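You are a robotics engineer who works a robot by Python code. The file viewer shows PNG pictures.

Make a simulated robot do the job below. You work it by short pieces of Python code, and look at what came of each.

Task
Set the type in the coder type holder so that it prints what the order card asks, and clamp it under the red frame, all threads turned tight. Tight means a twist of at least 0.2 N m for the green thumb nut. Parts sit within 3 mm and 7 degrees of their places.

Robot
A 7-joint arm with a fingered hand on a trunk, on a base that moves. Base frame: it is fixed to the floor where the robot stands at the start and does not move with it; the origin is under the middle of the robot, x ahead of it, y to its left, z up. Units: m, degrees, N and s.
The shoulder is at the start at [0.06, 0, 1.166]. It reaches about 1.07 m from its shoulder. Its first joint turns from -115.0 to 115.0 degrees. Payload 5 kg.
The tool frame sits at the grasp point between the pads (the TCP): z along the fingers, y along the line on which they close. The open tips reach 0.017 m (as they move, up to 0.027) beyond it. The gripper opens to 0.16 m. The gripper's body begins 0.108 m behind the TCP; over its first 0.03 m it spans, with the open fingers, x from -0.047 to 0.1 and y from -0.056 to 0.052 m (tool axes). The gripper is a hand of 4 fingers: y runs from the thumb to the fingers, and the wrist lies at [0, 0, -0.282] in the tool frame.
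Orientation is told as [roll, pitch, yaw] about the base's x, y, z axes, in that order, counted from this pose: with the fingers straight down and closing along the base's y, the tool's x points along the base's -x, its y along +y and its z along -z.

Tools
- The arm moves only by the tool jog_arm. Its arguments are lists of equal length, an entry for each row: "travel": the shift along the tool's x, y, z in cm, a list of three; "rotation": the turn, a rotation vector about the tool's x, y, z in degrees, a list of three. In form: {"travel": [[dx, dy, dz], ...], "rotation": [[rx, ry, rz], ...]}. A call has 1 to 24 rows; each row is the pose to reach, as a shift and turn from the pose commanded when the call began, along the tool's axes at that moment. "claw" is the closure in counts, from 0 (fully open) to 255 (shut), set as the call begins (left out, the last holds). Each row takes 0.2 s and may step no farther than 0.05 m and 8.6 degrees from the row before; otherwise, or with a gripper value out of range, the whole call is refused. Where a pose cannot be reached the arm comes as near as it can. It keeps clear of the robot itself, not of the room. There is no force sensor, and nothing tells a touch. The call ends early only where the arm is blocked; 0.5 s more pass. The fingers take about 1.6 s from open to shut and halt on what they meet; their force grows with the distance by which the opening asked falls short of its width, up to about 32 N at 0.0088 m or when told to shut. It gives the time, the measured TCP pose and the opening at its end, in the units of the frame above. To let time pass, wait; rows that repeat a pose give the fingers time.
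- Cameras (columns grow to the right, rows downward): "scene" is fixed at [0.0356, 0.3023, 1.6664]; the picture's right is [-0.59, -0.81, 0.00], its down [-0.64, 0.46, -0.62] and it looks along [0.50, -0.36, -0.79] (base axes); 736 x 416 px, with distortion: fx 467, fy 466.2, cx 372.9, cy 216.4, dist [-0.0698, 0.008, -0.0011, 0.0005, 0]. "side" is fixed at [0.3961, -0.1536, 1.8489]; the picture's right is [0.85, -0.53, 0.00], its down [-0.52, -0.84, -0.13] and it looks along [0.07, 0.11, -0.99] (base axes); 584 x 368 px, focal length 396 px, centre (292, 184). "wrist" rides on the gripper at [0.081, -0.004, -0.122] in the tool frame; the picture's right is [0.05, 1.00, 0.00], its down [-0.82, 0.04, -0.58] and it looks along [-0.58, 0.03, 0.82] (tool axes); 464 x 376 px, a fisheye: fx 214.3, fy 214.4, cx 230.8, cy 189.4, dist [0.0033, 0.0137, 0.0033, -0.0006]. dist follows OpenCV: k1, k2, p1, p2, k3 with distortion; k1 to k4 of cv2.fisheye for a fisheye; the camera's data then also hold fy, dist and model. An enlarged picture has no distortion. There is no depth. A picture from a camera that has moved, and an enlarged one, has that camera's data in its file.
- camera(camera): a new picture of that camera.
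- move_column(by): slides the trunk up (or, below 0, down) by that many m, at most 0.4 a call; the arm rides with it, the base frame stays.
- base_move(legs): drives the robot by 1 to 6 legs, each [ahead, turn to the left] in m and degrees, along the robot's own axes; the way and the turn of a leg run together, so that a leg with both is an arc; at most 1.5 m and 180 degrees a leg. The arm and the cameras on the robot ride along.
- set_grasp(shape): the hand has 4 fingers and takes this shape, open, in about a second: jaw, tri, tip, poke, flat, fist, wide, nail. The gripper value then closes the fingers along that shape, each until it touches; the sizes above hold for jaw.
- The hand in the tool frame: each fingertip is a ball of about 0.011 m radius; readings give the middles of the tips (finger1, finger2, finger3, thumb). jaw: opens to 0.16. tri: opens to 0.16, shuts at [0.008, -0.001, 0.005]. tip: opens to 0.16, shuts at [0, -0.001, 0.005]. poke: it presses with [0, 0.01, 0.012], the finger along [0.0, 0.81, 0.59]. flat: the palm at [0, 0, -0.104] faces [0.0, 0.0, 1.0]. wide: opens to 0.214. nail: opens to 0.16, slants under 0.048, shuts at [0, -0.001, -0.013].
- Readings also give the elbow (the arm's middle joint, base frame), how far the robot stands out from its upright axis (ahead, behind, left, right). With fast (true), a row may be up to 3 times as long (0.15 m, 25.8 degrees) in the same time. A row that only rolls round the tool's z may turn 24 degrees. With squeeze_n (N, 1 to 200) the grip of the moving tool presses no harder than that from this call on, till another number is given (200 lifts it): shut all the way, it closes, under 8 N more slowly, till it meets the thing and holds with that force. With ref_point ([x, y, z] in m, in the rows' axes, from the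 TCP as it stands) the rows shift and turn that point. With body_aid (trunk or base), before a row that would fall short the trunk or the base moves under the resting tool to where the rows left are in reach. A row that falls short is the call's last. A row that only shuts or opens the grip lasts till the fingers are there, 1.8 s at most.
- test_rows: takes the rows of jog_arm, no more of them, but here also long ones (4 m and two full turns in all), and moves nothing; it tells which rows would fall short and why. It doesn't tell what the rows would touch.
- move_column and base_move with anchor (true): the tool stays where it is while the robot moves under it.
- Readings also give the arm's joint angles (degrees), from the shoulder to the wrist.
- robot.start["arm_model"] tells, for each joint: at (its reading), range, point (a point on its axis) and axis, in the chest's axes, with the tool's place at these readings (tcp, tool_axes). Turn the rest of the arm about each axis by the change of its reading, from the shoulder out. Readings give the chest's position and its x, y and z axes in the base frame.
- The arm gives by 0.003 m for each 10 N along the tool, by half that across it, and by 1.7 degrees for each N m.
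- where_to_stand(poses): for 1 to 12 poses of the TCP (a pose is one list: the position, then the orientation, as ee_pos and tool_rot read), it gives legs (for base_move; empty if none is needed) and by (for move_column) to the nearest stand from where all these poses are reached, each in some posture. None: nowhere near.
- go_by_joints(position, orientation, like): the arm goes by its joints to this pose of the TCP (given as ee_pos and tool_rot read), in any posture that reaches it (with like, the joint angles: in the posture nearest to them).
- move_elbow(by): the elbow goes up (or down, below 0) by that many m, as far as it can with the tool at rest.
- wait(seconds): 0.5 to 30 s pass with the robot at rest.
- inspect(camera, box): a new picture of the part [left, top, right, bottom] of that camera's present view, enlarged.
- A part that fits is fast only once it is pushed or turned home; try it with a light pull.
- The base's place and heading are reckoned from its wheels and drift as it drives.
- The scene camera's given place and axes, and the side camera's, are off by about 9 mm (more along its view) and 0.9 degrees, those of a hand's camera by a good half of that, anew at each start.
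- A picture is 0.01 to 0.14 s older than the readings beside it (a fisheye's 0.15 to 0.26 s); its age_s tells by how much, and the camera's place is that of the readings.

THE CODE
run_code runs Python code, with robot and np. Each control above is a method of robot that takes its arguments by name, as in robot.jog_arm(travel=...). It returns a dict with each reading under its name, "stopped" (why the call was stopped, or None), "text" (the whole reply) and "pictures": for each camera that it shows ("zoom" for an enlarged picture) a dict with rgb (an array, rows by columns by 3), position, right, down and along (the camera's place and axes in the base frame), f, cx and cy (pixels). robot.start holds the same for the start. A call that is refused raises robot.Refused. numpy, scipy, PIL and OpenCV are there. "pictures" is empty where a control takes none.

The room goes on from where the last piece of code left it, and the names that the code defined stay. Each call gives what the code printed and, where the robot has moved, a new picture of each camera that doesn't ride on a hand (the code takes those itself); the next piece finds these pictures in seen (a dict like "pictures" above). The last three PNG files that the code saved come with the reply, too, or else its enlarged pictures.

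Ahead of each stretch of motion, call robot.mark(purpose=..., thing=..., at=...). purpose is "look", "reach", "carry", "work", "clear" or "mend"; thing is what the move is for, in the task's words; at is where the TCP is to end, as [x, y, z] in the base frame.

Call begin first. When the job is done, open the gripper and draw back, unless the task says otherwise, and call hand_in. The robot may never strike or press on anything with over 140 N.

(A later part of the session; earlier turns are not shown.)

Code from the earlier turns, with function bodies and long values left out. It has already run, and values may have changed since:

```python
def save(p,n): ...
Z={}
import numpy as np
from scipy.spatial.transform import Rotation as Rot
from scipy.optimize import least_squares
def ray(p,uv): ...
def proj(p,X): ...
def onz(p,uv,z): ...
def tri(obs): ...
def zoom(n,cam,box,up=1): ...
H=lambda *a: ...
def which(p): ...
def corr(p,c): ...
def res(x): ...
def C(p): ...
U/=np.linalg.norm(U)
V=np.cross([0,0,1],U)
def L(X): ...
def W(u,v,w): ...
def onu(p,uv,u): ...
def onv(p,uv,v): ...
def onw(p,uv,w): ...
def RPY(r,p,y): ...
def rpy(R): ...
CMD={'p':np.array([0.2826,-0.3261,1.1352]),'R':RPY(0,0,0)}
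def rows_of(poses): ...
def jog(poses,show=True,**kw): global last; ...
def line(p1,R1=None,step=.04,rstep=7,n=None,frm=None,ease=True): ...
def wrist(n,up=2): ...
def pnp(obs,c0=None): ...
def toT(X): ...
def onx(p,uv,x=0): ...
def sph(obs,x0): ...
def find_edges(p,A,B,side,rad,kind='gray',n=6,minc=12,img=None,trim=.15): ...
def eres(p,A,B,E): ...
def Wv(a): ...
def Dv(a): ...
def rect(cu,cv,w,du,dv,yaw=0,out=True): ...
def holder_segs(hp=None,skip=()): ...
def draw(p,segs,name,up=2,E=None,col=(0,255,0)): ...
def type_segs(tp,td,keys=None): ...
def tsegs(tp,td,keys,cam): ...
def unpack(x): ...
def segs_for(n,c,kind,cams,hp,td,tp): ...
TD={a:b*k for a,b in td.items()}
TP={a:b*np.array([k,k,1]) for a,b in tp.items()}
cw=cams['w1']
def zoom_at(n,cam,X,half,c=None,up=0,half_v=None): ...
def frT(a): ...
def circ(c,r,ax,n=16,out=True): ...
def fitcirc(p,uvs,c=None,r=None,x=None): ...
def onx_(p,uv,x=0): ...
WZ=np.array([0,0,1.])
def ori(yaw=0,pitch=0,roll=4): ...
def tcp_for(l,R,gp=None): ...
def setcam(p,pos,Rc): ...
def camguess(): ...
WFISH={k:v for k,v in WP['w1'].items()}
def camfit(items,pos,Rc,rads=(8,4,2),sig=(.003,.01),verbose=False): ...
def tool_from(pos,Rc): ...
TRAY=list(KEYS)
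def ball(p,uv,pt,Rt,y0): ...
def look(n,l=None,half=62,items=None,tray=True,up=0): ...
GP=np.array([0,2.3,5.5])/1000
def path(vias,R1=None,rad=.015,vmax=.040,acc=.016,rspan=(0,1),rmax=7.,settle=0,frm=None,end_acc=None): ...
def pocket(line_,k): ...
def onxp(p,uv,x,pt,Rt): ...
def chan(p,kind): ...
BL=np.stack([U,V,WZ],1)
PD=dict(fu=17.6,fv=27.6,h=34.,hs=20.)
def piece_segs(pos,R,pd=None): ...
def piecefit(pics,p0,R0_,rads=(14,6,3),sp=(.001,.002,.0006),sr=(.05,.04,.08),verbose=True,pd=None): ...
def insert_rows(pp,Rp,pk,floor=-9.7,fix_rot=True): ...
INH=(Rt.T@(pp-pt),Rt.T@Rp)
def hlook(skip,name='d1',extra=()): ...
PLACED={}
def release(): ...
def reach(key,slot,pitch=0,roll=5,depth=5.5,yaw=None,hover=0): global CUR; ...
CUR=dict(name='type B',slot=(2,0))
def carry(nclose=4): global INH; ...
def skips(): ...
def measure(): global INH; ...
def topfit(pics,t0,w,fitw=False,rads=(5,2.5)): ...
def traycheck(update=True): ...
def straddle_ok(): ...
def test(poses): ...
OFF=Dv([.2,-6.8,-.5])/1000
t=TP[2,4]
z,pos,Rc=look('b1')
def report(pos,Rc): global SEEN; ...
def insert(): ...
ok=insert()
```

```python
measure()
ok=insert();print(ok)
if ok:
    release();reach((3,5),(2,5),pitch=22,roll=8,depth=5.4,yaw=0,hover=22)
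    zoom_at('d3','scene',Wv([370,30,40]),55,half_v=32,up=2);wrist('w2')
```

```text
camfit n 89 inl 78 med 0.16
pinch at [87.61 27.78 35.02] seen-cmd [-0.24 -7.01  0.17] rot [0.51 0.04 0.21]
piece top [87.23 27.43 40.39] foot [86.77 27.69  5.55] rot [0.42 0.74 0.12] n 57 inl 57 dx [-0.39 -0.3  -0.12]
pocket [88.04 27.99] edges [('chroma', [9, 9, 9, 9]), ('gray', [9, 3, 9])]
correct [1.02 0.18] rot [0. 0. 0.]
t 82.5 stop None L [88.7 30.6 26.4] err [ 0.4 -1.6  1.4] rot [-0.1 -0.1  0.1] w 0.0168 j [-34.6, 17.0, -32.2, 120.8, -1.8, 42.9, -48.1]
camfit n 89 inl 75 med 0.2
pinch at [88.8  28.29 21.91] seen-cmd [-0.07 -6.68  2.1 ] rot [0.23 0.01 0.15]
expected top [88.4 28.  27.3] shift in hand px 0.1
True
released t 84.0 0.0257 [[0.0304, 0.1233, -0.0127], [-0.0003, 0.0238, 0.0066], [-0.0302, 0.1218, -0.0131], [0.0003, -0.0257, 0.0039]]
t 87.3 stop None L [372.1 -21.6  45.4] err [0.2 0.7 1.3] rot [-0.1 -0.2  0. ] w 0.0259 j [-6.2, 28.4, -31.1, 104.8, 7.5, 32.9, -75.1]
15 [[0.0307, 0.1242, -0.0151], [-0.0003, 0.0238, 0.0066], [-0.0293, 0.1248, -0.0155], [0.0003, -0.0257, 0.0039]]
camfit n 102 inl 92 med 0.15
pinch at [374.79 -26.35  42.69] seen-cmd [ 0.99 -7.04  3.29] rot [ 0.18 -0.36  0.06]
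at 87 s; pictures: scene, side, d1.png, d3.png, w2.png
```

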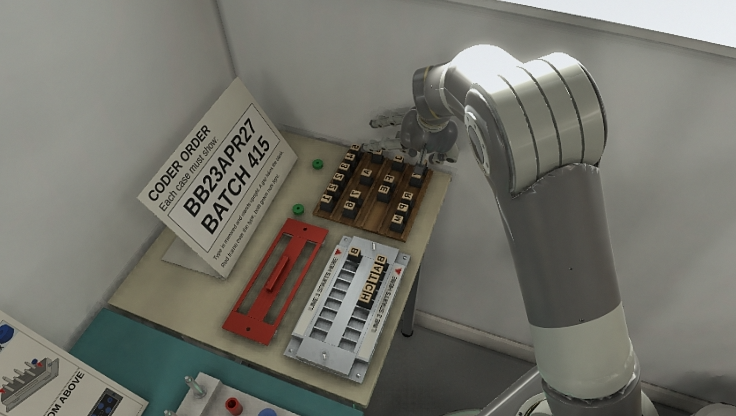

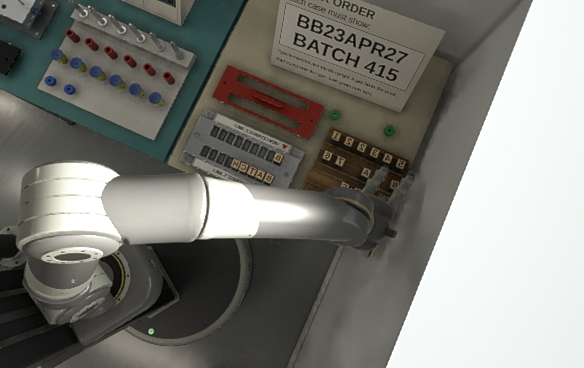

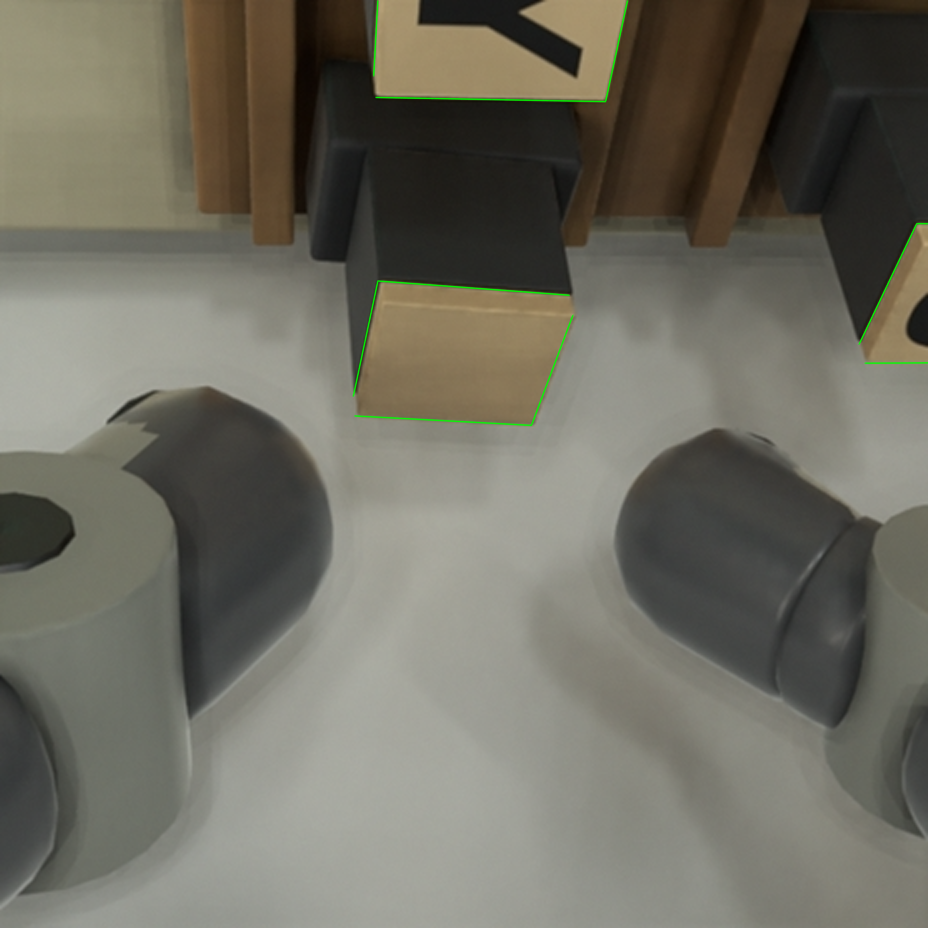

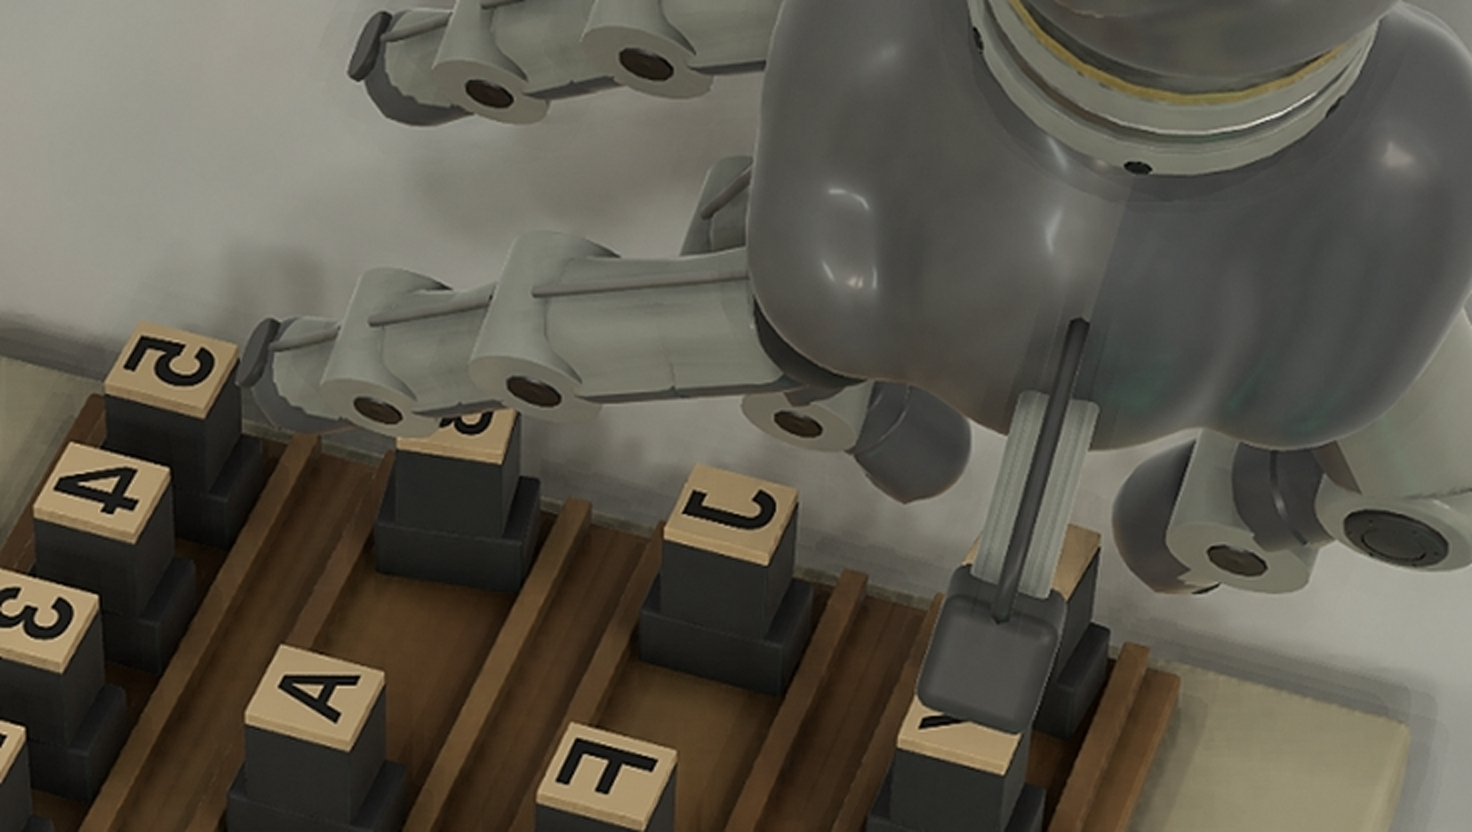

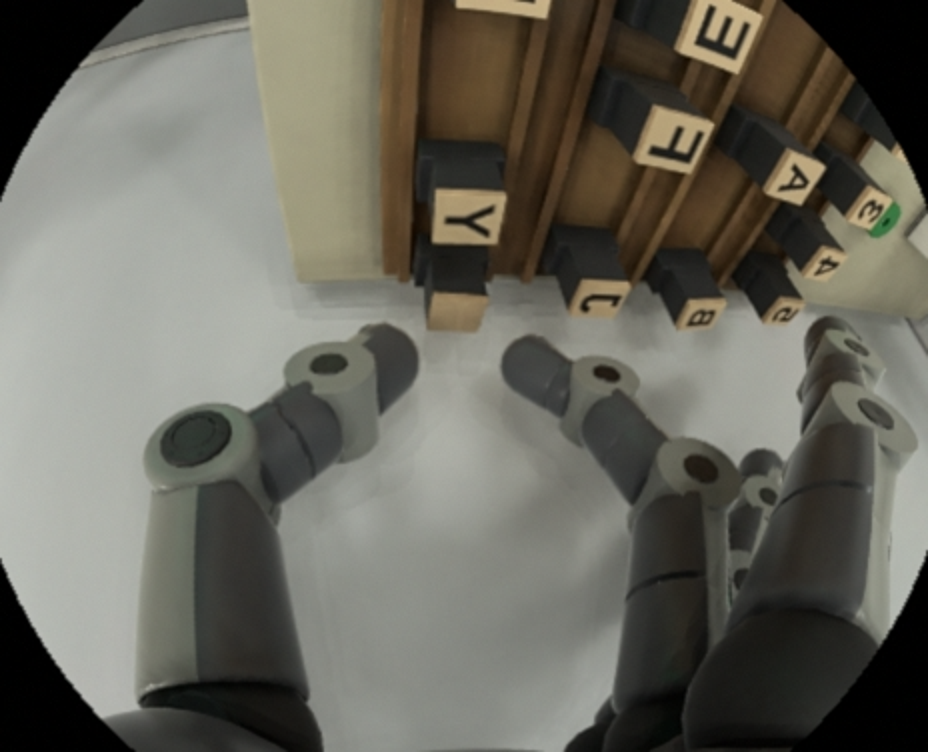

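```python
def carry(nclose=4,slant=0,keep=1.):
    global INH
    key,slot=CUR['key'],CUR['slot'];g=CUR['g'];R=CMD['R'];t=TP[key];p0=CMD['p']
    ty=CUR['yaw']+(t[2]-CUR['yaw'])*keep
    top=Wv([t[0],t[1],TD['w']]);Rp=Rot.from_rotvec(WZ*ty,degrees=True).as_matrix()@BL
    INH=(R.T@(top-g-OFF),R.T@Rp);Rn=ori(CUR['yaw']-ty,CUR['pitch'],CUR['roll']);pk=pocket(*slot)
    tgt=Wv([pk[0]+.5,pk[1],PD['h']+5])-Rn@INH[0]-OFF;up=g+WZ*.053-U*slant/1000;ov=tgt.copy();ov[2]=up[2]
    cl=[(p0+(g-p0)*min(1,(i+1)/3),R) for i in range(nclose)]
    ps=cl+path([up,ov,tgt],Rn,frm=(g,R),rad=.014,rspan=(.25,.8),vmax=.046,acc=.018)
    robot.mark(purpose='carry',thing=CUR['name'],at=(tgt-WZ*.0147).tolist());TRAY.remove(key)
    if len(ps)>24: jog(ps[:24],claw=255,squeeze_n=10);r=jog(ps[24:])
    else: r=jog(ps,claw=255,squeeze_n=10)
    robot.wait(seconds=.5)
    return measure()
OFF=Dv([.3,-6.8,-.2])/1000
t=TP[3,5];CUR['g']=tcp_for([t[0]-.6,t[1],TD['w']-5.6],CMD['R'])
robot.mark(purpose='reach',thing=CUR['name'],at=CUR['g'].tolist())
r=jog(path([CUR['g']-V*.0005+WZ*.0006],end_acc=.004))
z,pos,Rc=look('b1');draw(setcam(z,pos,Rc),[tsegs(TP,TD,TRAY,pos)[:2]],'d2')
if straddle_ok(): carry(slant=6,keep=.6);traycheck()
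```

```text
t 88.5 stop None L [371.3 -22.   24.3] err [0.1 0.1 2.7] rot [ 0.  -0.3 -0.1] w 0.0259 j [-5.0, 30.1, -29.5, 105.7, 9.4, 29.7, -74.9]
camfit n 94 inl 82 med 0.14
pinch at [373.65 -26.17  18.35] seen-cmd [ 0.55 -7.05  1.45] rot [ 0.38 -0.37  0.12]
pinch-type [-0.3 -0.8  1.6] type moved [ 0.   0.4 -0.2]
t 93.8 stop None L [-24.9 -25.   40.9] err [-0.7 -0.6  1.7] rot [-0.1 -0.   0.2] w 0.0171 j [-60.4, -0.5, -31.3, 141.5, -49.4, 39.2, 12.3]
camfit n 177 inl 151 med 0.19
pinch at [-22.03 -28.21  34.55] seen-cmd [ 0.38 -6.98  0.1 ] rot [ 0.26 -0.06  0.4 ]
piece top [-23.25 -29.41  39.8 ] foot [-23.71 -29.02   4.95] rot [ 0.64  0.76 -0.08] n 62 inl 53 dx [-1.81 -1.21 -0.35]
pocket [-22.01 -27.99] edges [('chroma', [9, 9, 9, 9]), ('gray', [9, 8, 9])]
tray shifts: []
at 94 s; pictures: scene, side, d2.png, d1.png, d3.png
```

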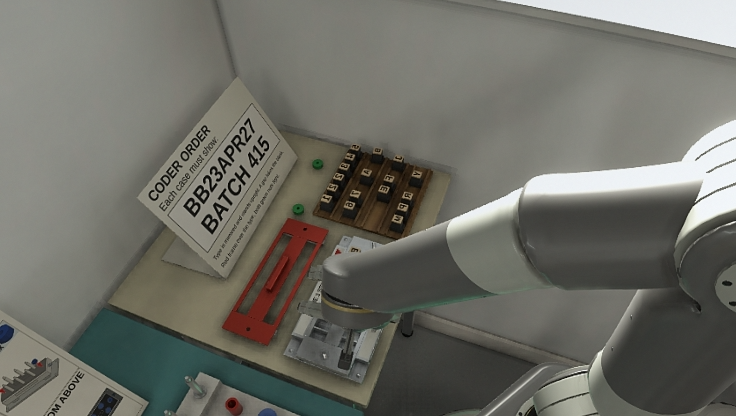

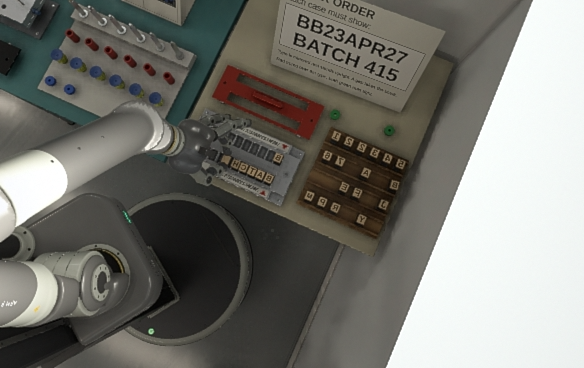

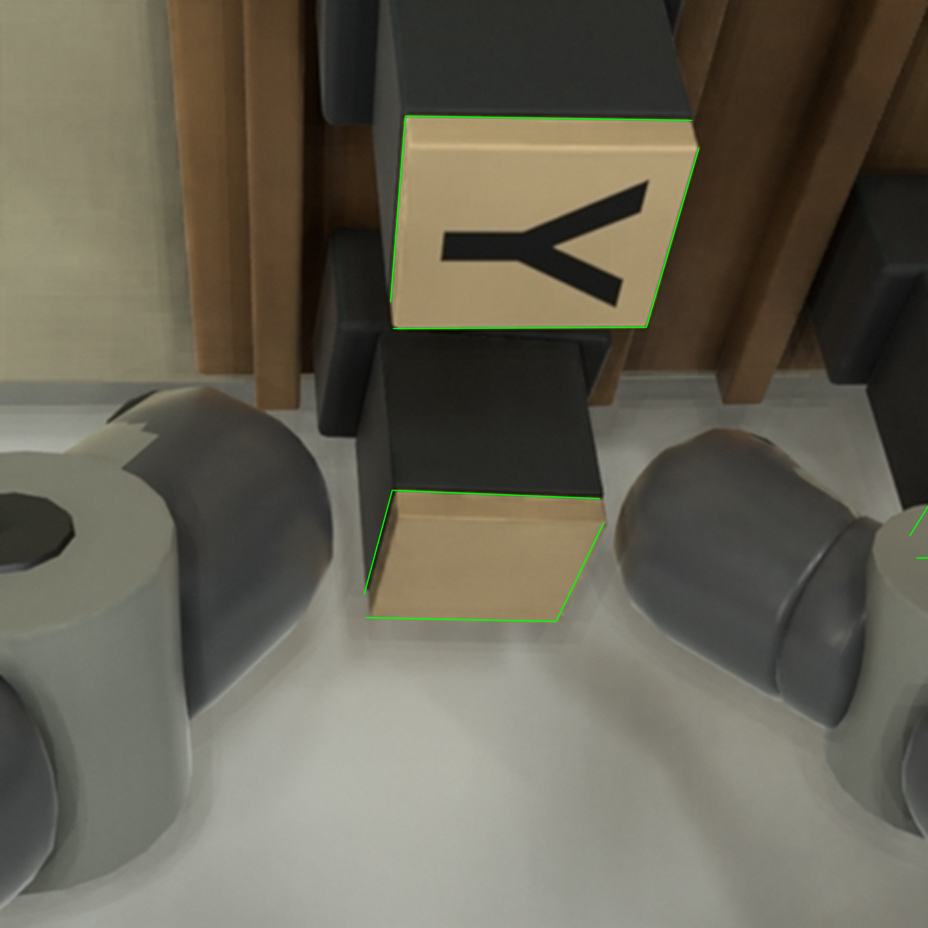

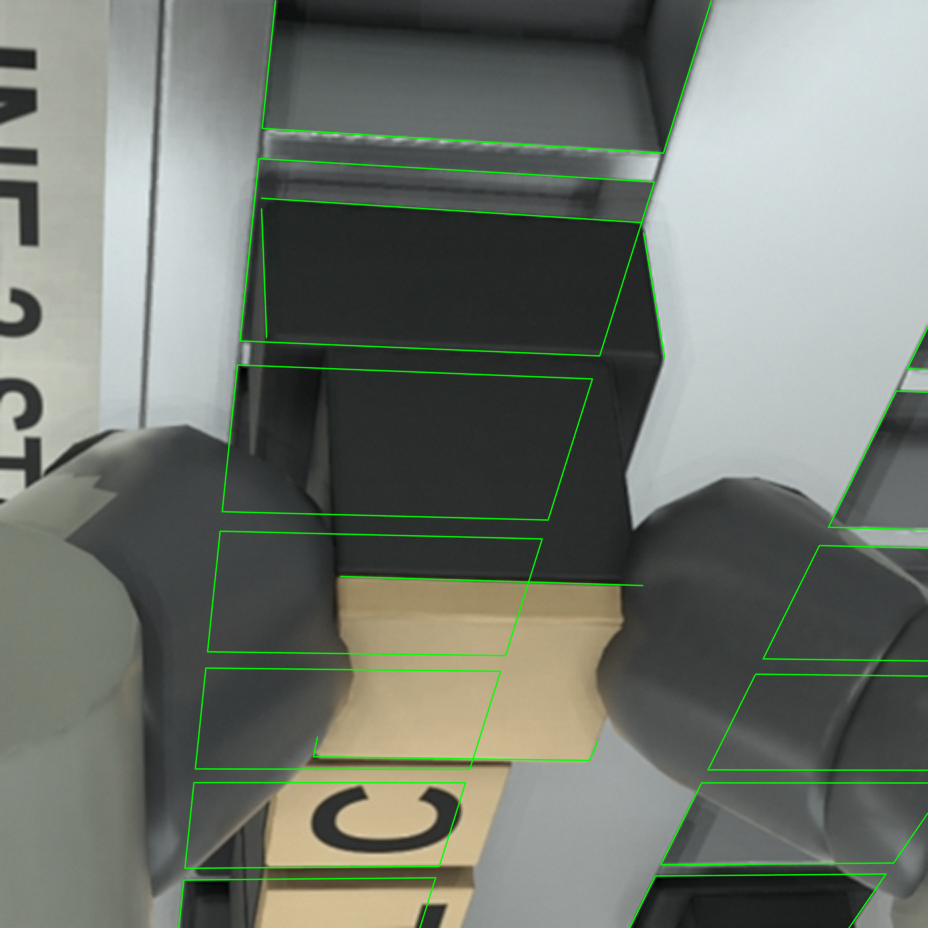

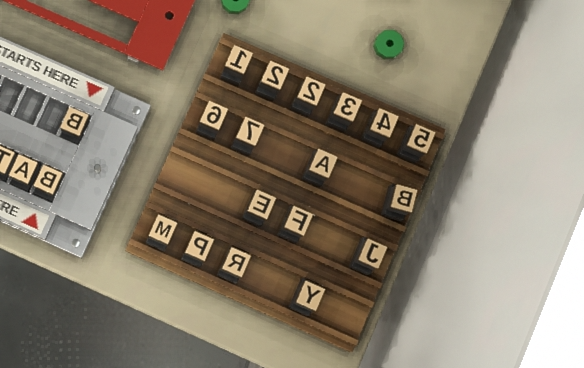

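```python
pp,Rp=CUR['pose'];zs=zoom_at('c3','side',pp,32,half_v=20);draw(C(zs),[v[:2] for v in piece_segs(pp,Rp).values()]+[holder_segs()[:2]],'d1')
def placedcheck():
    for (l,k),n in PLACED.items():
        X=Wv([*pocket(l,k),24.8]);z1=zoom_at('pc1','side',X,48,half_v=30);z2=zoom_at('pc2','scene',X,60,half_v=34)
        x=topfit([(C(z1),z1),(C(z2),z2)][:NC],np.r_[pocket(l,k),0],24.8,fitw=NC>1)
        print((l,k),n,None if x is None else (x-np.r_[pocket(l,k),0,0]).round(2))
NC=1;placedcheck()
```

```text
(2, 0) type B [ 0.64  0.47  0.33 24.8 ]
(2, 1) type A [-0.42 -0.02  0.1  24.8 ]
(2, 2) type T [ 0.03 -0.11 -0.02 24.8 ]
(2, 3) type C [-0.38 -0.62  0.02 24.8 ]
(2, 4) type H [ 0.65 -0.51  0.19 24.8 ]
(1, 0) type B [ 0.15 -0.5   0.79 24.8 ]
at 94 s; pictures: d1.png
```

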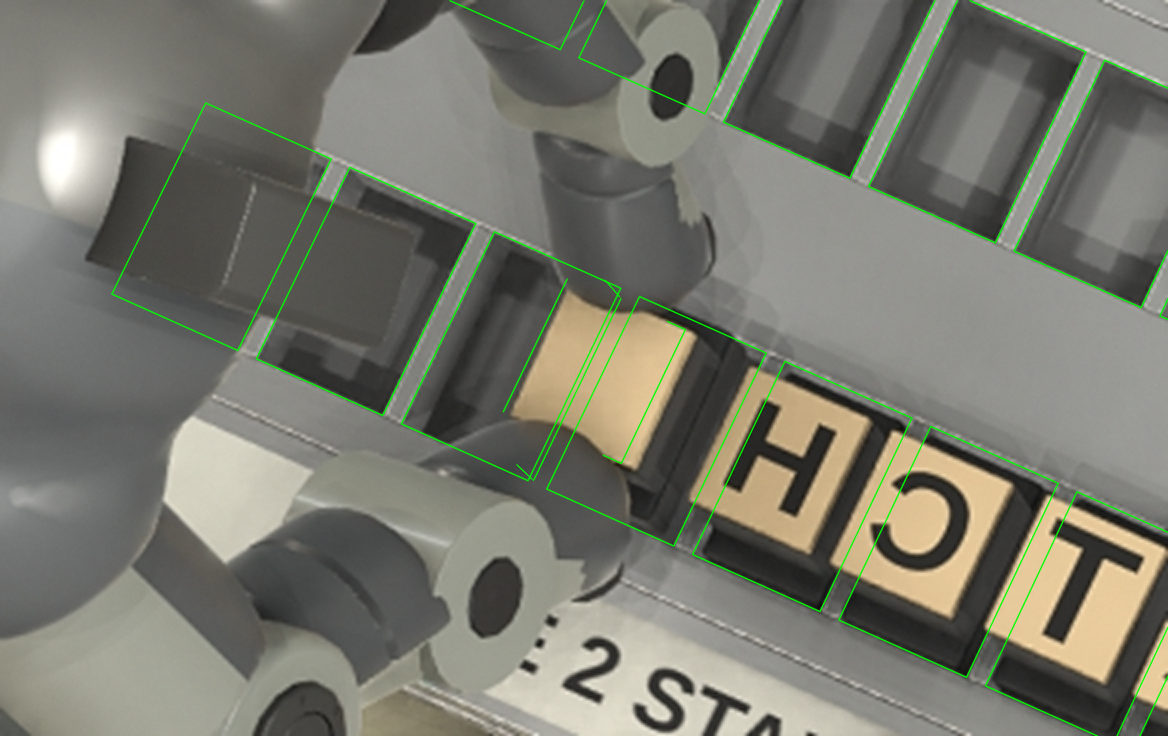

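```python
def joint_fit(zs,verbose=True):
    z=Z['c1'];z_,pos,Rc=hlook(skips());c1=setcam(z_,pos,Rc);ps=C(zs);p0,R0_=CUR['pose'];x=np.zeros(6)
    def pose(x): return p0+BL@x[:3],Rot.from_rotvec(BL@x[3:]).as_matrix()@R0_
    def ssegs(pp,R):
        a,b,c=TD['du']/2,TD['dv']/2,TD['cap'];l=np.array([((-a,-b,0),(-a,b,0),(1,0,0)),((a,-b,-c),(a,b,-c),(-1,0,0))],float)
        return pp+l[:,0]@R.T/1000,pp+l[:,1]@R.T/1000,l[:,2]@R.T
    for rad in(9,5,3):
        D=[(k,find_edges(c1,*v,rad,k,n=9,img=z_,minc=10,trim=.1)) for k,v in piece_segs(*pose(x)).items()];Es=find_edges(ps,*ssegs(*pose(x)),rad,'chroma',n=12,img=zs,minc=10)
        def g(x):
            sg=piece_segs(*pose(x));r=np.concatenate([eres(c1,*sg[k][:2],E) for k,E in D]+[eres(ps,*ssegs(*pose(x))[:2],Es)])/(.15*rad)
            return np.r_[x[:3]/.003,x[3:]/.04,np.sign(r)*np.sqrt(np.log1p(r*r))*.6]
        x=least_squares(g,x,x_scale=.001).x
    pp,R=pose(x);print('top',L(pp).round(2),'foot',L(pp-R[:,2]*PD['h']/1000).round(2),'rot',(BL.T@Rot.from_matrix(R@BL.T).as_rotvec(degrees=True)).round(2),'side res',eres(ps,*ssegs(pp,R)[:2],Es).round(1))
    draw(ps,[ssegs(pp,R)[:2]],'d1');draw(c1,[v[:2] for v in piece_segs(pp,R).values()],'d2');return pp,R,tool_from(pos,Rc)
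pp,Rp,(pt,Rt)=joint_fit(zs)
```

```text
camfit n 177 inl 150 med 0.19
pinch at [-22.03 -28.22  34.55] seen-cmd [ 0.38 -6.99  0.1 ] rot [ 0.26 -0.06  0.4 ]
top [-22.1  -29.17  38.9 ] foot [-22.93 -28.6    4.06] rot [0.95 1.36 1.15] side res [-0.1 -0.1 -0.  -0.2 -0.2 -0.2 -0.2 -0.1 -0.2 -0.2 -0.3 -0.3 -0.2 -0.  -0.3 -0.1 -0.2 -0.2  0.  -0.1 -0.1 -0.1 -0.1  0.2]
at 94 s; pictures: d1.png, d2.png
```

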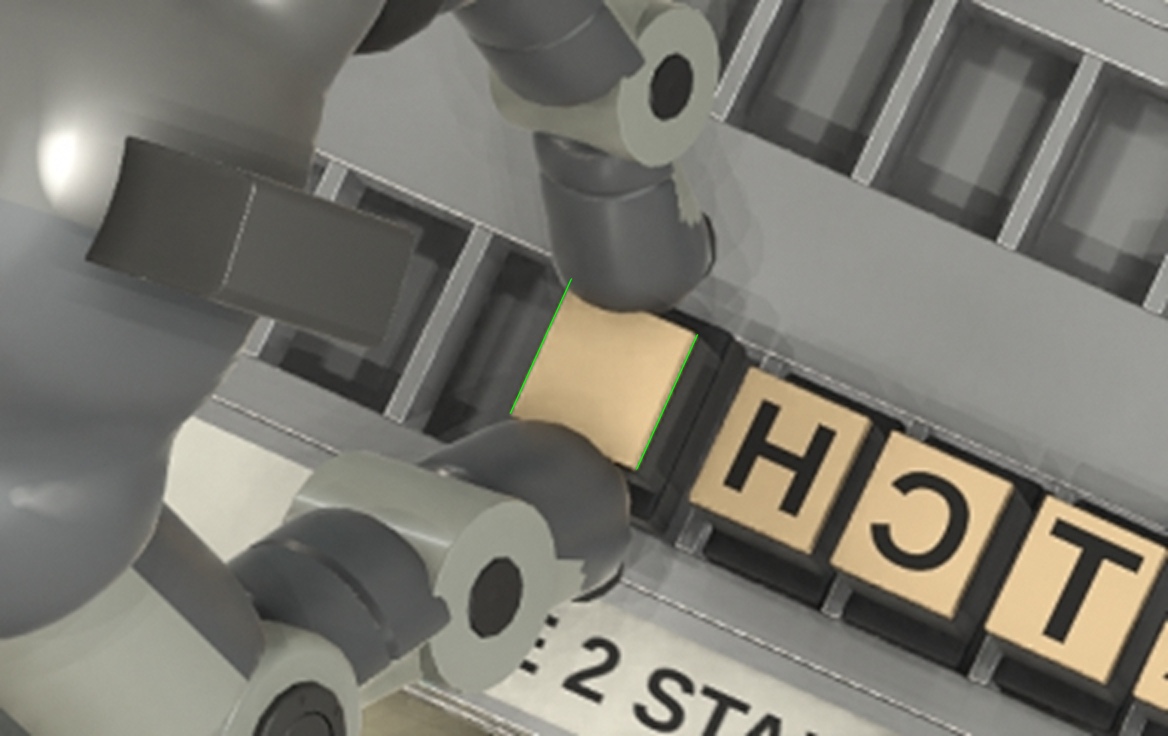

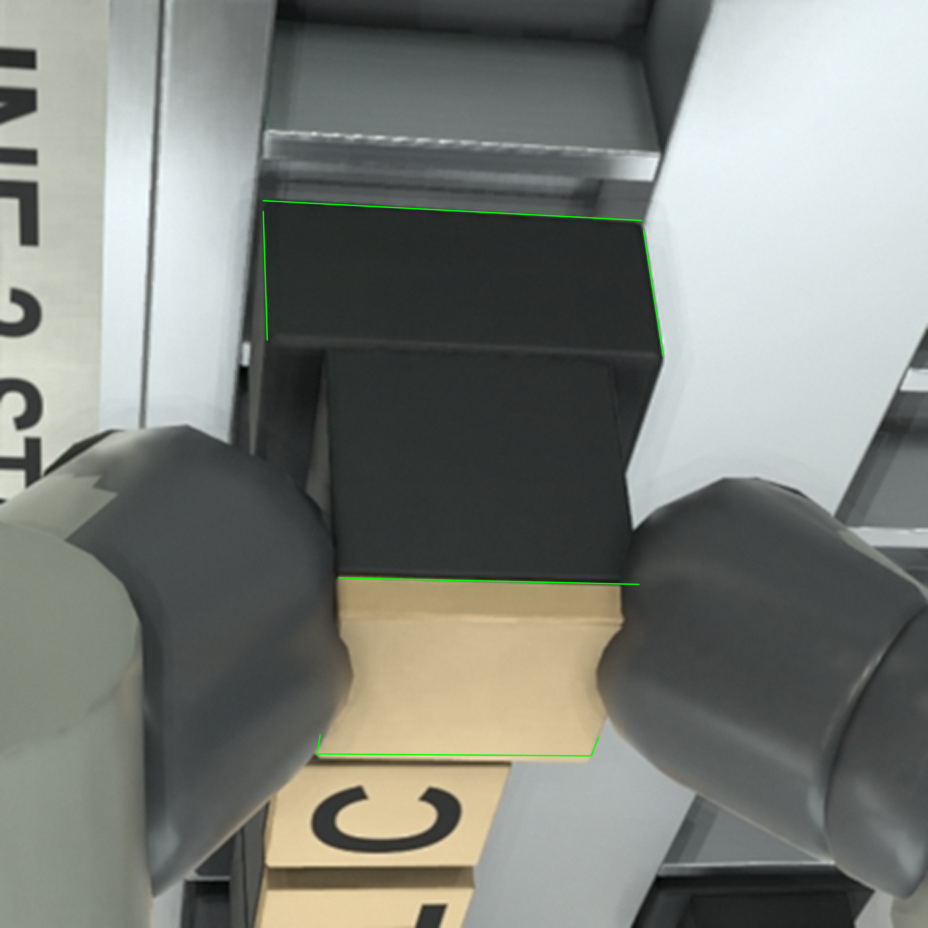

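```python
CUR['pose']=(pp-U*.00015+WZ*.0003,Rp);CUR['inh']=(Rt.T@(pp-pt),Rt.T@Rp)
ok=insert();print(ok)
if ok:
    release();reach((0,4),(2,6),pitch=7,roll=4.5,depth=6.5)
    if straddle_ok(): carry();traycheck()
```

```text
correct [0.82 0.49] rot [-0.9 -0.9 -1.2]
t 96.0 stop None L [-24.  -23.5  25.6] err [-0.1 -0.2  0.3] rot [-0.3 -0.1  0.1] w 0.0171 j [-60.4, 3.4, -30.8, 140.8, -49.0, 38.0, 14.9]
camfit n 162 inl 130 med 0.23
pinch at [-21.67 -26.4   21.76] seen-cmd [ 0.36 -6.14  1.18] rot [ 0.06 -0.19  0.1 ]
expected top [-21.8 -27.3  26.1] shift in hand px -0.1
True
released t 97.3 0.0263 [[0.0299, 0.1181, -0.0093], [0.0001, 0.0227, 0.0056], [-0.0305, 0.1189, -0.0091], [0.0001, -0.0243, 0.0042]]
t 101.4 stop None L [330.4 139.   20.8] err [ 0.2 -0.3 -0.4] rot [-0.2  0.1  0.2] w 0.0264 j [-6.8, 47.6, -25.7, 70.9, 1.3, 67.8, -72.0]
19 [[0.0291, 0.1247, -0.0147], [0.0001, 0.0227, 0.0056], [-0.0291, 0.1249, -0.0153], [0.0001, -0.0243, 0.0042]]
camfit n 163 inl 156 med 0.14
pinch at [331.31 135.37  17.68] seen-cmd [ 0.55 -6.66  1.68] rot [0.26 0.09 0.1 ]
pinch-type [ 0.2 -0.6  1. ] type moved [-0. -0.  0.]
t 106.6 stop None L [-44.8 -23.9  39.7] err [-0.3  0.   0.9] rot [-0.2 -0.   0.1] w 0.0176 j [-46.0, 1.7, -24.8, 135.6, -19.8, 43.6, -17.5]
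camfit n 123 inl 107 med 0.17
pinch at [-43.52 -28.12  32.88] seen-cmd [ 0.3  -6.92 -0.67] rot [ 0.29 -0.12  0.17]
piece top [-43.85 -28.7   40.44] foot [-44.17 -28.45   5.59] rot [0.41 0.52 0.27] n 55 inl 46 dx [-0.32 -0.55  1.06]
pocket [-44.02 -27.99] edges [('chroma', [1, 9, 9, 9]), ('gray', [9, 9, 9])]
tray shifts: []
at 107 s; pictures: scene, side, d2.png, d1.png, d3.png
```

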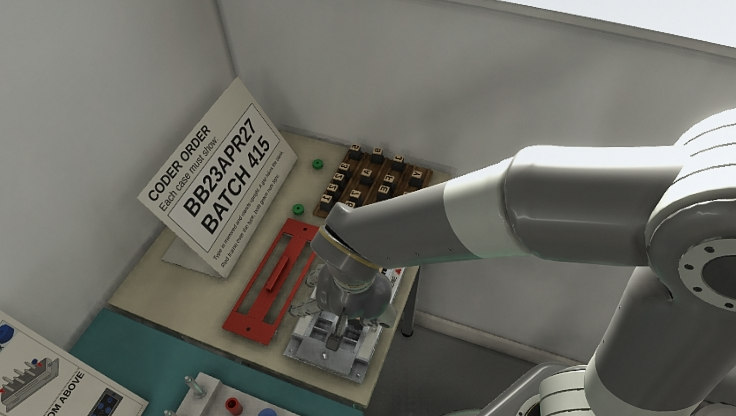

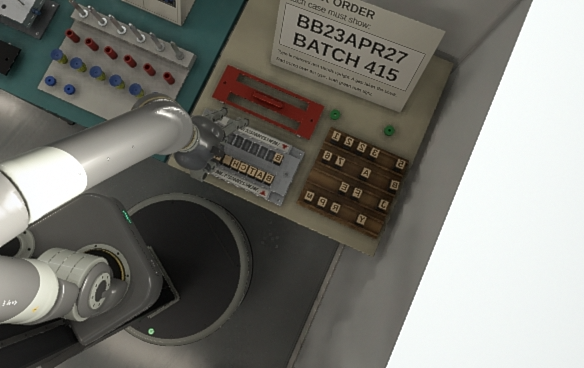

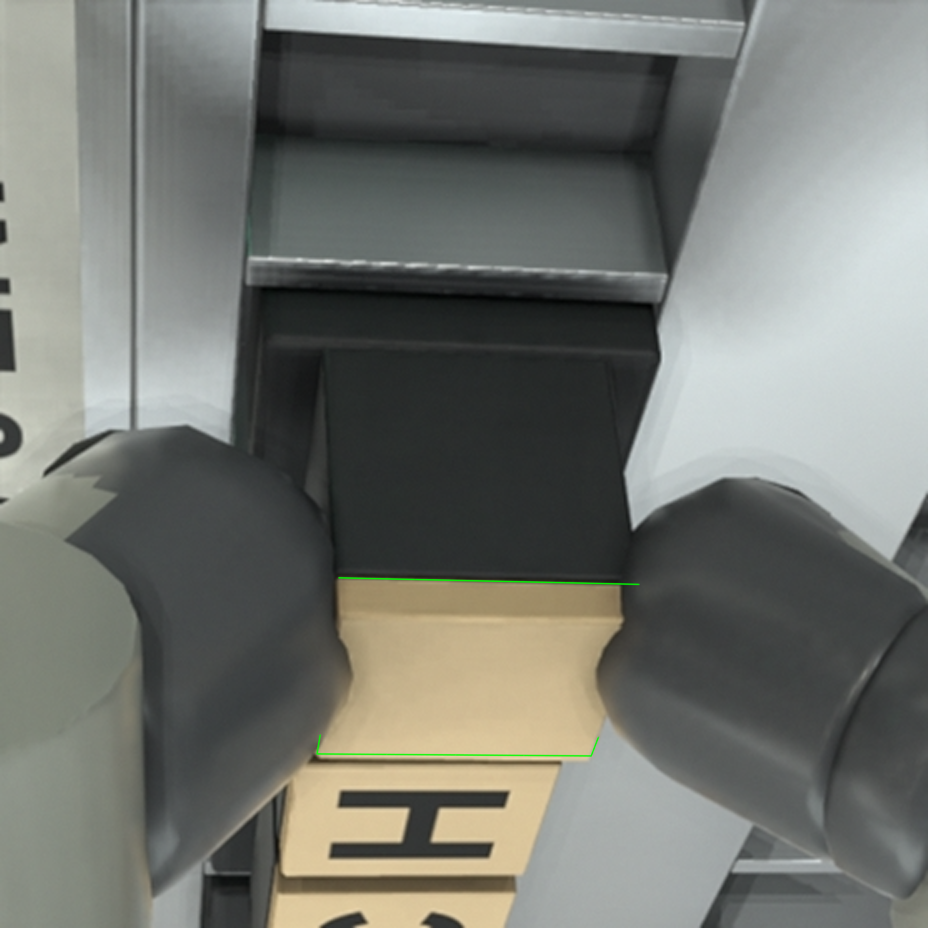

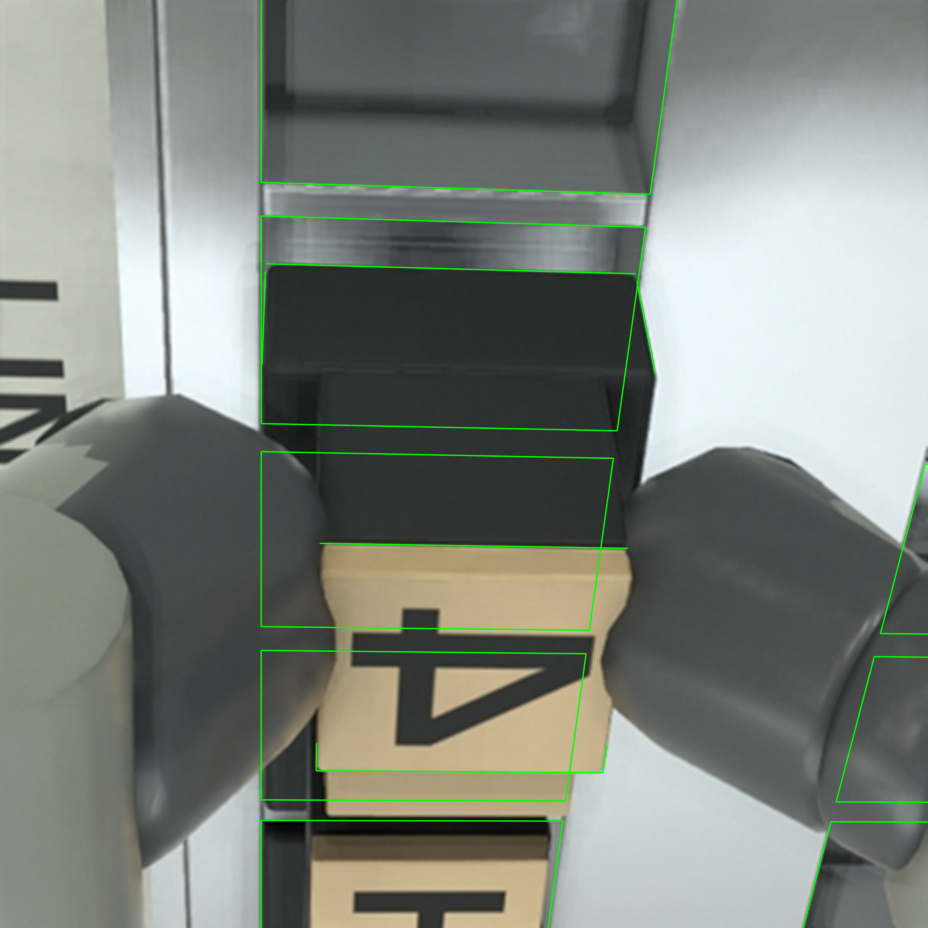

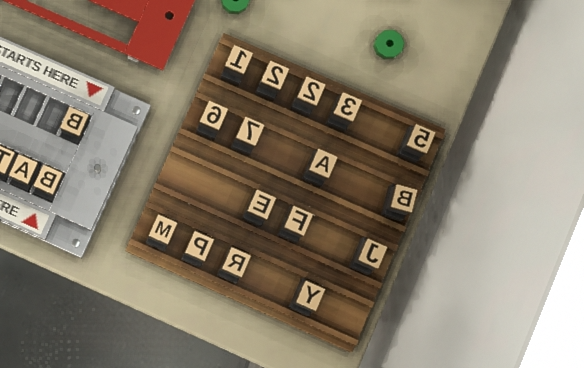

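```python
ok=insert();print(ok)
FR=dict(cu=0,cv=155.3,w=-6.25,yaw=0,lu=274.,lv=96.,su=198.5,sv=23.3,sc=28.,th=4.)
def frame_segs(fr,cam,M=None):
    c,s_=np.cos(np.radians(fr['yaw'])),np.sin(np.radians(fr['yaw']))
    R=[rect(fr['cu'],fr['cv'],fr['w'],fr['lu'],fr['lv'],fr['yaw'],out=False)]+[rect(fr['cu']-s_*k*fr['sc'],fr['cv']+c*k*fr['sc'],fr['w'],fr['su'],fr['sv'],fr['yaw'],out=True) for k in(1,-1)]
    A,B,S=[np.concatenate([r[i] for r in R]) for i in range(3)];A2,B2,S2=[],[],[]
    for a,b,s in zip(A,B,S):
        n=max(1,int(np.linalg.norm(b-a)/24))
        for i in range(n): A2.append(a+(b-a)*i/n);B2.append(a+(b-a)*(i+1)/n);S2.append(s)
    A,B,S=Wv(A2),Wv(B2),Dv(S2);dn=-WZ
    if M is not None: A,B,S,dn=A@M[0].T+M[1],B@M[0].T+M[1],S@M[0].T,M[0]@dn
    fac=((cam-A)*(-S)).sum(1)>0;A[fac]+=dn*fr['th']/1000;B[fac]+=dn*fr['th']/1000
    return A,B,S
pics=[(C(Z[n]),Z[n]) for n in('f_sd','fr_sc','hold_sc','h1','h2')]+[(corr(Z['a3'],cw),Z['a3'])]
x=np.array(list(FR.values()))
for rad in(5,2.5):
    D=[(p,find_edges(p,*frame_segs(dict(zip(FR,x)),p['position']),rad,'red',n=3,img=z,minc=15)) for p,z in pics]
    s=least_squares(lambda y:np.concatenate([eres(p,*frame_segs(dict(zip(FR,y)),p['position'])[:2],E)/.4 for p,E in D]),x,loss='cauchy');x=s.x
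FR=dict(zip(FR,x));print({k:round(v,2) for k,v in FR.items()},np.median(abs(s.fun))*.4)
draw(pics[1][0],[frame_segs(FR,pics[1][0]['position'])[:2]],'d1');
```

```text
correct [-0.1   0.38] rot [0. 0. 0.]
t 108.7 stop None L [-43.8 -22.6  25.2] err [0.7 0.9 1.5] rot [-0.2  0.1  0.1] w 0.0176 j [-45.7, 3.7, -24.6, 136.2, -18.0, 40.6, -17.3]
camfit n 108 inl 91 med 0.2
pinch at [-43.84 -26.81  18.75] seen-cmd [ 0.09 -6.    0.29] rot [ 0.27 -0.16  0.22]
expected top [-44.2 -27.4  26.3] shift in hand px -0.0
True
Traceback (most recent call last):
  File "code51", line 19, in <module>
    s=least_squares(lambda y:np.concatenate([eres(p,*frame_segs(dict(zip(FR,y)),p['position'])[:2],E)/.4 for p,E in D]),x,loss='cauchy');x=s.x
  File "code51", line 19, in <lambda>
    s=least_squares(lambda y:np.concatenate([eres(p,*frame_segs(dict(zip(FR,y)),p['position'])[:2],E)/.4 for p,E in D]),x,loss='cauchy');x=s.x
                                             ~~~~^^^^^^^^^^^^^^^^^^^^^^^^^^^^^^^^^^^^^^^^^^^^^^^^^^^^
  File "code15", line 36, in eres
    i=E[:,0].astype(int);X=A[i]+(B[i]-A[i])*E[:,1:2]
                           ~^^^
IndexError: index 64 is out of bounds for axis 0 with size 64
at 109 s; pictures: scene, side, d2.png
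```

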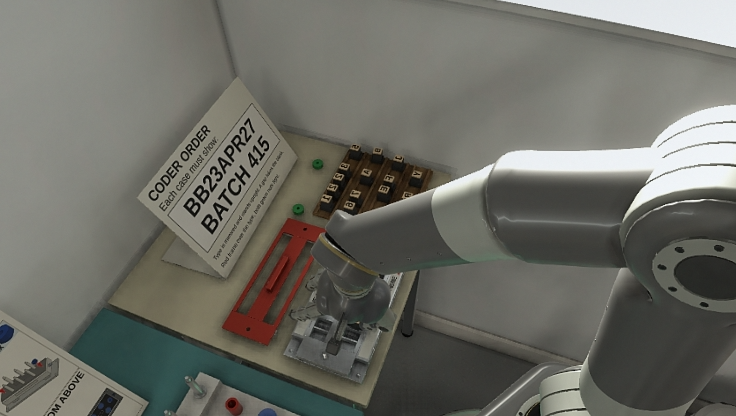

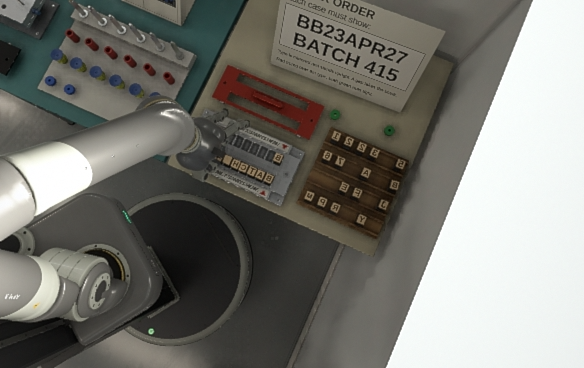

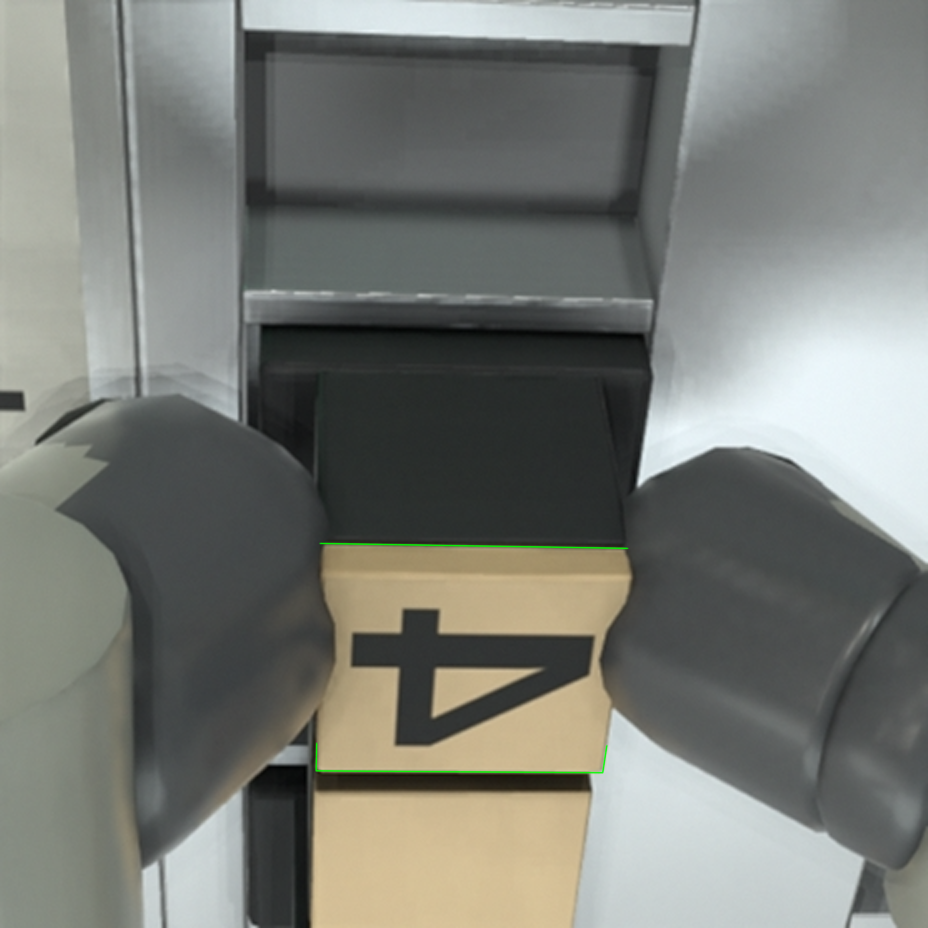

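```python
def frame_segs(fr,cam,M=None):
    c,s_=np.cos(np.radians(fr['yaw'])),np.sin(np.radians(fr['yaw']))
    R=[rect(fr['cu'],fr['cv'],fr['w'],fr['lu'],fr['lv'],fr['yaw'],out=False)]+[rect(fr['cu']-s_*k*fr['sc'],fr['cv']+c*k*fr['sc'],fr['w'],fr['su'],fr['sv'],fr['yaw'],out=True) for k in(1,-1)]
    A,B,S=[np.concatenate([r[i] for r in R]) for i in range(3)];A2,B2,S2=[],[],[]
    for a,b,s,n in zip(A,B,S,[4,11,4,11,1,8,1,8,1,8,1,8]):
        for i in range(n): A2.append(a+(b-a)*i/n);B2.append(a+(b-a)*(i+1)/n);S2.append(s)
    A,B,S=Wv(A2),Wv(B2),Dv(S2);dn=-WZ
    if M is not None: A,B,S,dn=A@M[0].T+M[1],B@M[0].T+M[1],S@M[0].T,M[0]@dn
    fac=((cam-A)*(-S)).sum(1)>0;A[fac]+=dn*fr['th']/1000;B[fac]+=dn*fr['th']/1000
    return A,B,S
x=np.array(list(FR.values()),float)
for rad in(5,2.5):
    D=[(p,find_edges(p,*frame_segs(dict(zip(FR,x)),p['position']),rad,'red',n=3,img=z,minc=15)) for p,z in pics]
    s=least_squares(lambda y:np.concatenate([eres(p,*frame_segs(dict(zip(FR,y)),p['position'])[:2],E)/.4 for p,E in D]),x,loss='cauchy');x=s.x
FR=dict(zip(FR,x));print({k:round(float(v),2) for k,v in FR.items()},np.median(abs(s.fun))*.4)
PP={}
def placed_update():
    for (l,k) in PLACED:
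        if (l,k) in PP: continue
        z1=zoom_at('pc1','side',Wv([*pocket(l,k),24.8]),48,half_v=30);x=topfit([(C(z1),z1)],np.r_[pocket(l,k),0],24.8)
        if x is not None and np.hypot(*(x[:2]-pocket(l,k)))<1.5 and abs(x[2])<4: PP[l,k]=x[:3]
        print('placed',(l,k),None if x is None else (x[:3]-np.r_[pocket(l,k),0]).round(2))
def hlook(skip):
    pos,Rc=camguess();wg=setcam(WFISH,pos,Rc);G=CMD['p']+OFF+CMD['R']@GP
    z=zoom_at('c1','wrist',G-WZ*.014,45,wg);z2=zoom_at('c2','wrist',G-U*.04-WZ*.03,80,wg);z3=zoom_at('c4','wrist',G-U*.005-WZ*.02,125,wg)
    items=[(q,lambda c:holder_segs(skip=skip),'gray') for q in(z,z2,z3)] if len(skip)<18 else []
    if PP: items+=[(q,lambda c:tsegs(PP,dict(TD,w=24.8),list(PP),c),'beige') for q in(z,z2,z3)]
    items+=[(z3,lambda c:frame_segs(FR,c),'red')]
    pos,Rc=camfit(items,pos,Rc,rads=(8,4,2),verbose=True);report(pos,Rc)
    draw(setcam(z3,pos,Rc),[fn(pos)[:2] for q,fn,c in items if q is z3],'d4',up=2) if DBG else None
    return z,pos,Rc
DBG=False;OFF=Dv([.3,-6.5,-.2])/1000
release();reach((0,0),(2,7),pitch=0,roll=4.5,depth=6.5);placed_update()
DBG=True
if straddle_ok(): carry()
```

```text
{'cu': 0.02, 'cv': 155.0, 'w': -6.14, 'yaw': -0.02, 'lu': 273.7, 'lv': 95.65, 'su': 198.52, 'sv': 23.28, 'sc': 28.0, 'th': 2.07} 0.10657615943986001
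released t 110.0 0.0262 [[0.0309, 0.1197, -0.0119], [-0.0003, 0.0226, 0.0061], [-0.0303, 0.1187, -0.0101], [-0.0006, -0.0248, 0.0042]]
t 113.8 stop None L [193.9 138.4  23.4] err [-0.9 -0.7  2.1] rot [ 0.1 -0.  -0.2] w 0.0263 j [-17.2, 38.1, -26.1, 87.6, 4.8, 65.1, -67.1]
17 [[0.0301, 0.1252, -0.0147], [-0.0003, 0.0226, 0.0061], [-0.0302, 0.125, -0.015], [-0.0006, -0.0248, 0.0042]]
camfit n 157 inl 150 med 0.21
pinch at [194.08 134.88  15.95] seen-cmd [-0.72 -6.95 -0.06] rot [ 0.34 -0.14 -0.21]
placed (2, 0) [0.62 0.47 0.33]
placed (2, 1) [-0.43 -0.02  0.16]
placed (2, 2) [ 0.01 -0.11 -0.08]
placed (2, 3) [-0.41 -0.61  0.01]
placed (2, 4) [ 0.56 -0.48  0.14]
placed (1, 0) [ 0.12 -0.5   0.81]
placed (2, 5) [-0.26  0.55  0.19]
placed (2, 6) [-0.51  0.51  0.1 ]
pinch-type [-1.  -1.2 -0.8] type moved [-0.  -0.  -0.1]
t 118.7 stop None L [-65.5 -24.4  39.9] err [ 0.3 -0.2  1.1] rot [ 0.1 -0.1 -0.2] w 0.0177 j [-41.4, 1.5, -22.1, 135.2, -9.3, 45.5, -27.9]
camfit n 406 inl 324 med 0.21
pinch at [-66.01 -27.97  33.81] seen-cmd [-0.18 -6.47  0.26] rot [ 0.26 -0.12 -0.21]
piece top [-65.33 -28.51  41.41] foot [-65.78 -28.29   6.57] rot [0.36 0.72 0.23] n 55 inl 54 dx [ 0.69 -0.51  1.1 ]
pocket [-66.03 -27.99] edges [('chroma', [4, 9, 9, 9]), ('gray', [9, 6, 9])]
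at 119 s; pictures: scene, side, d4.png, d1.png
```

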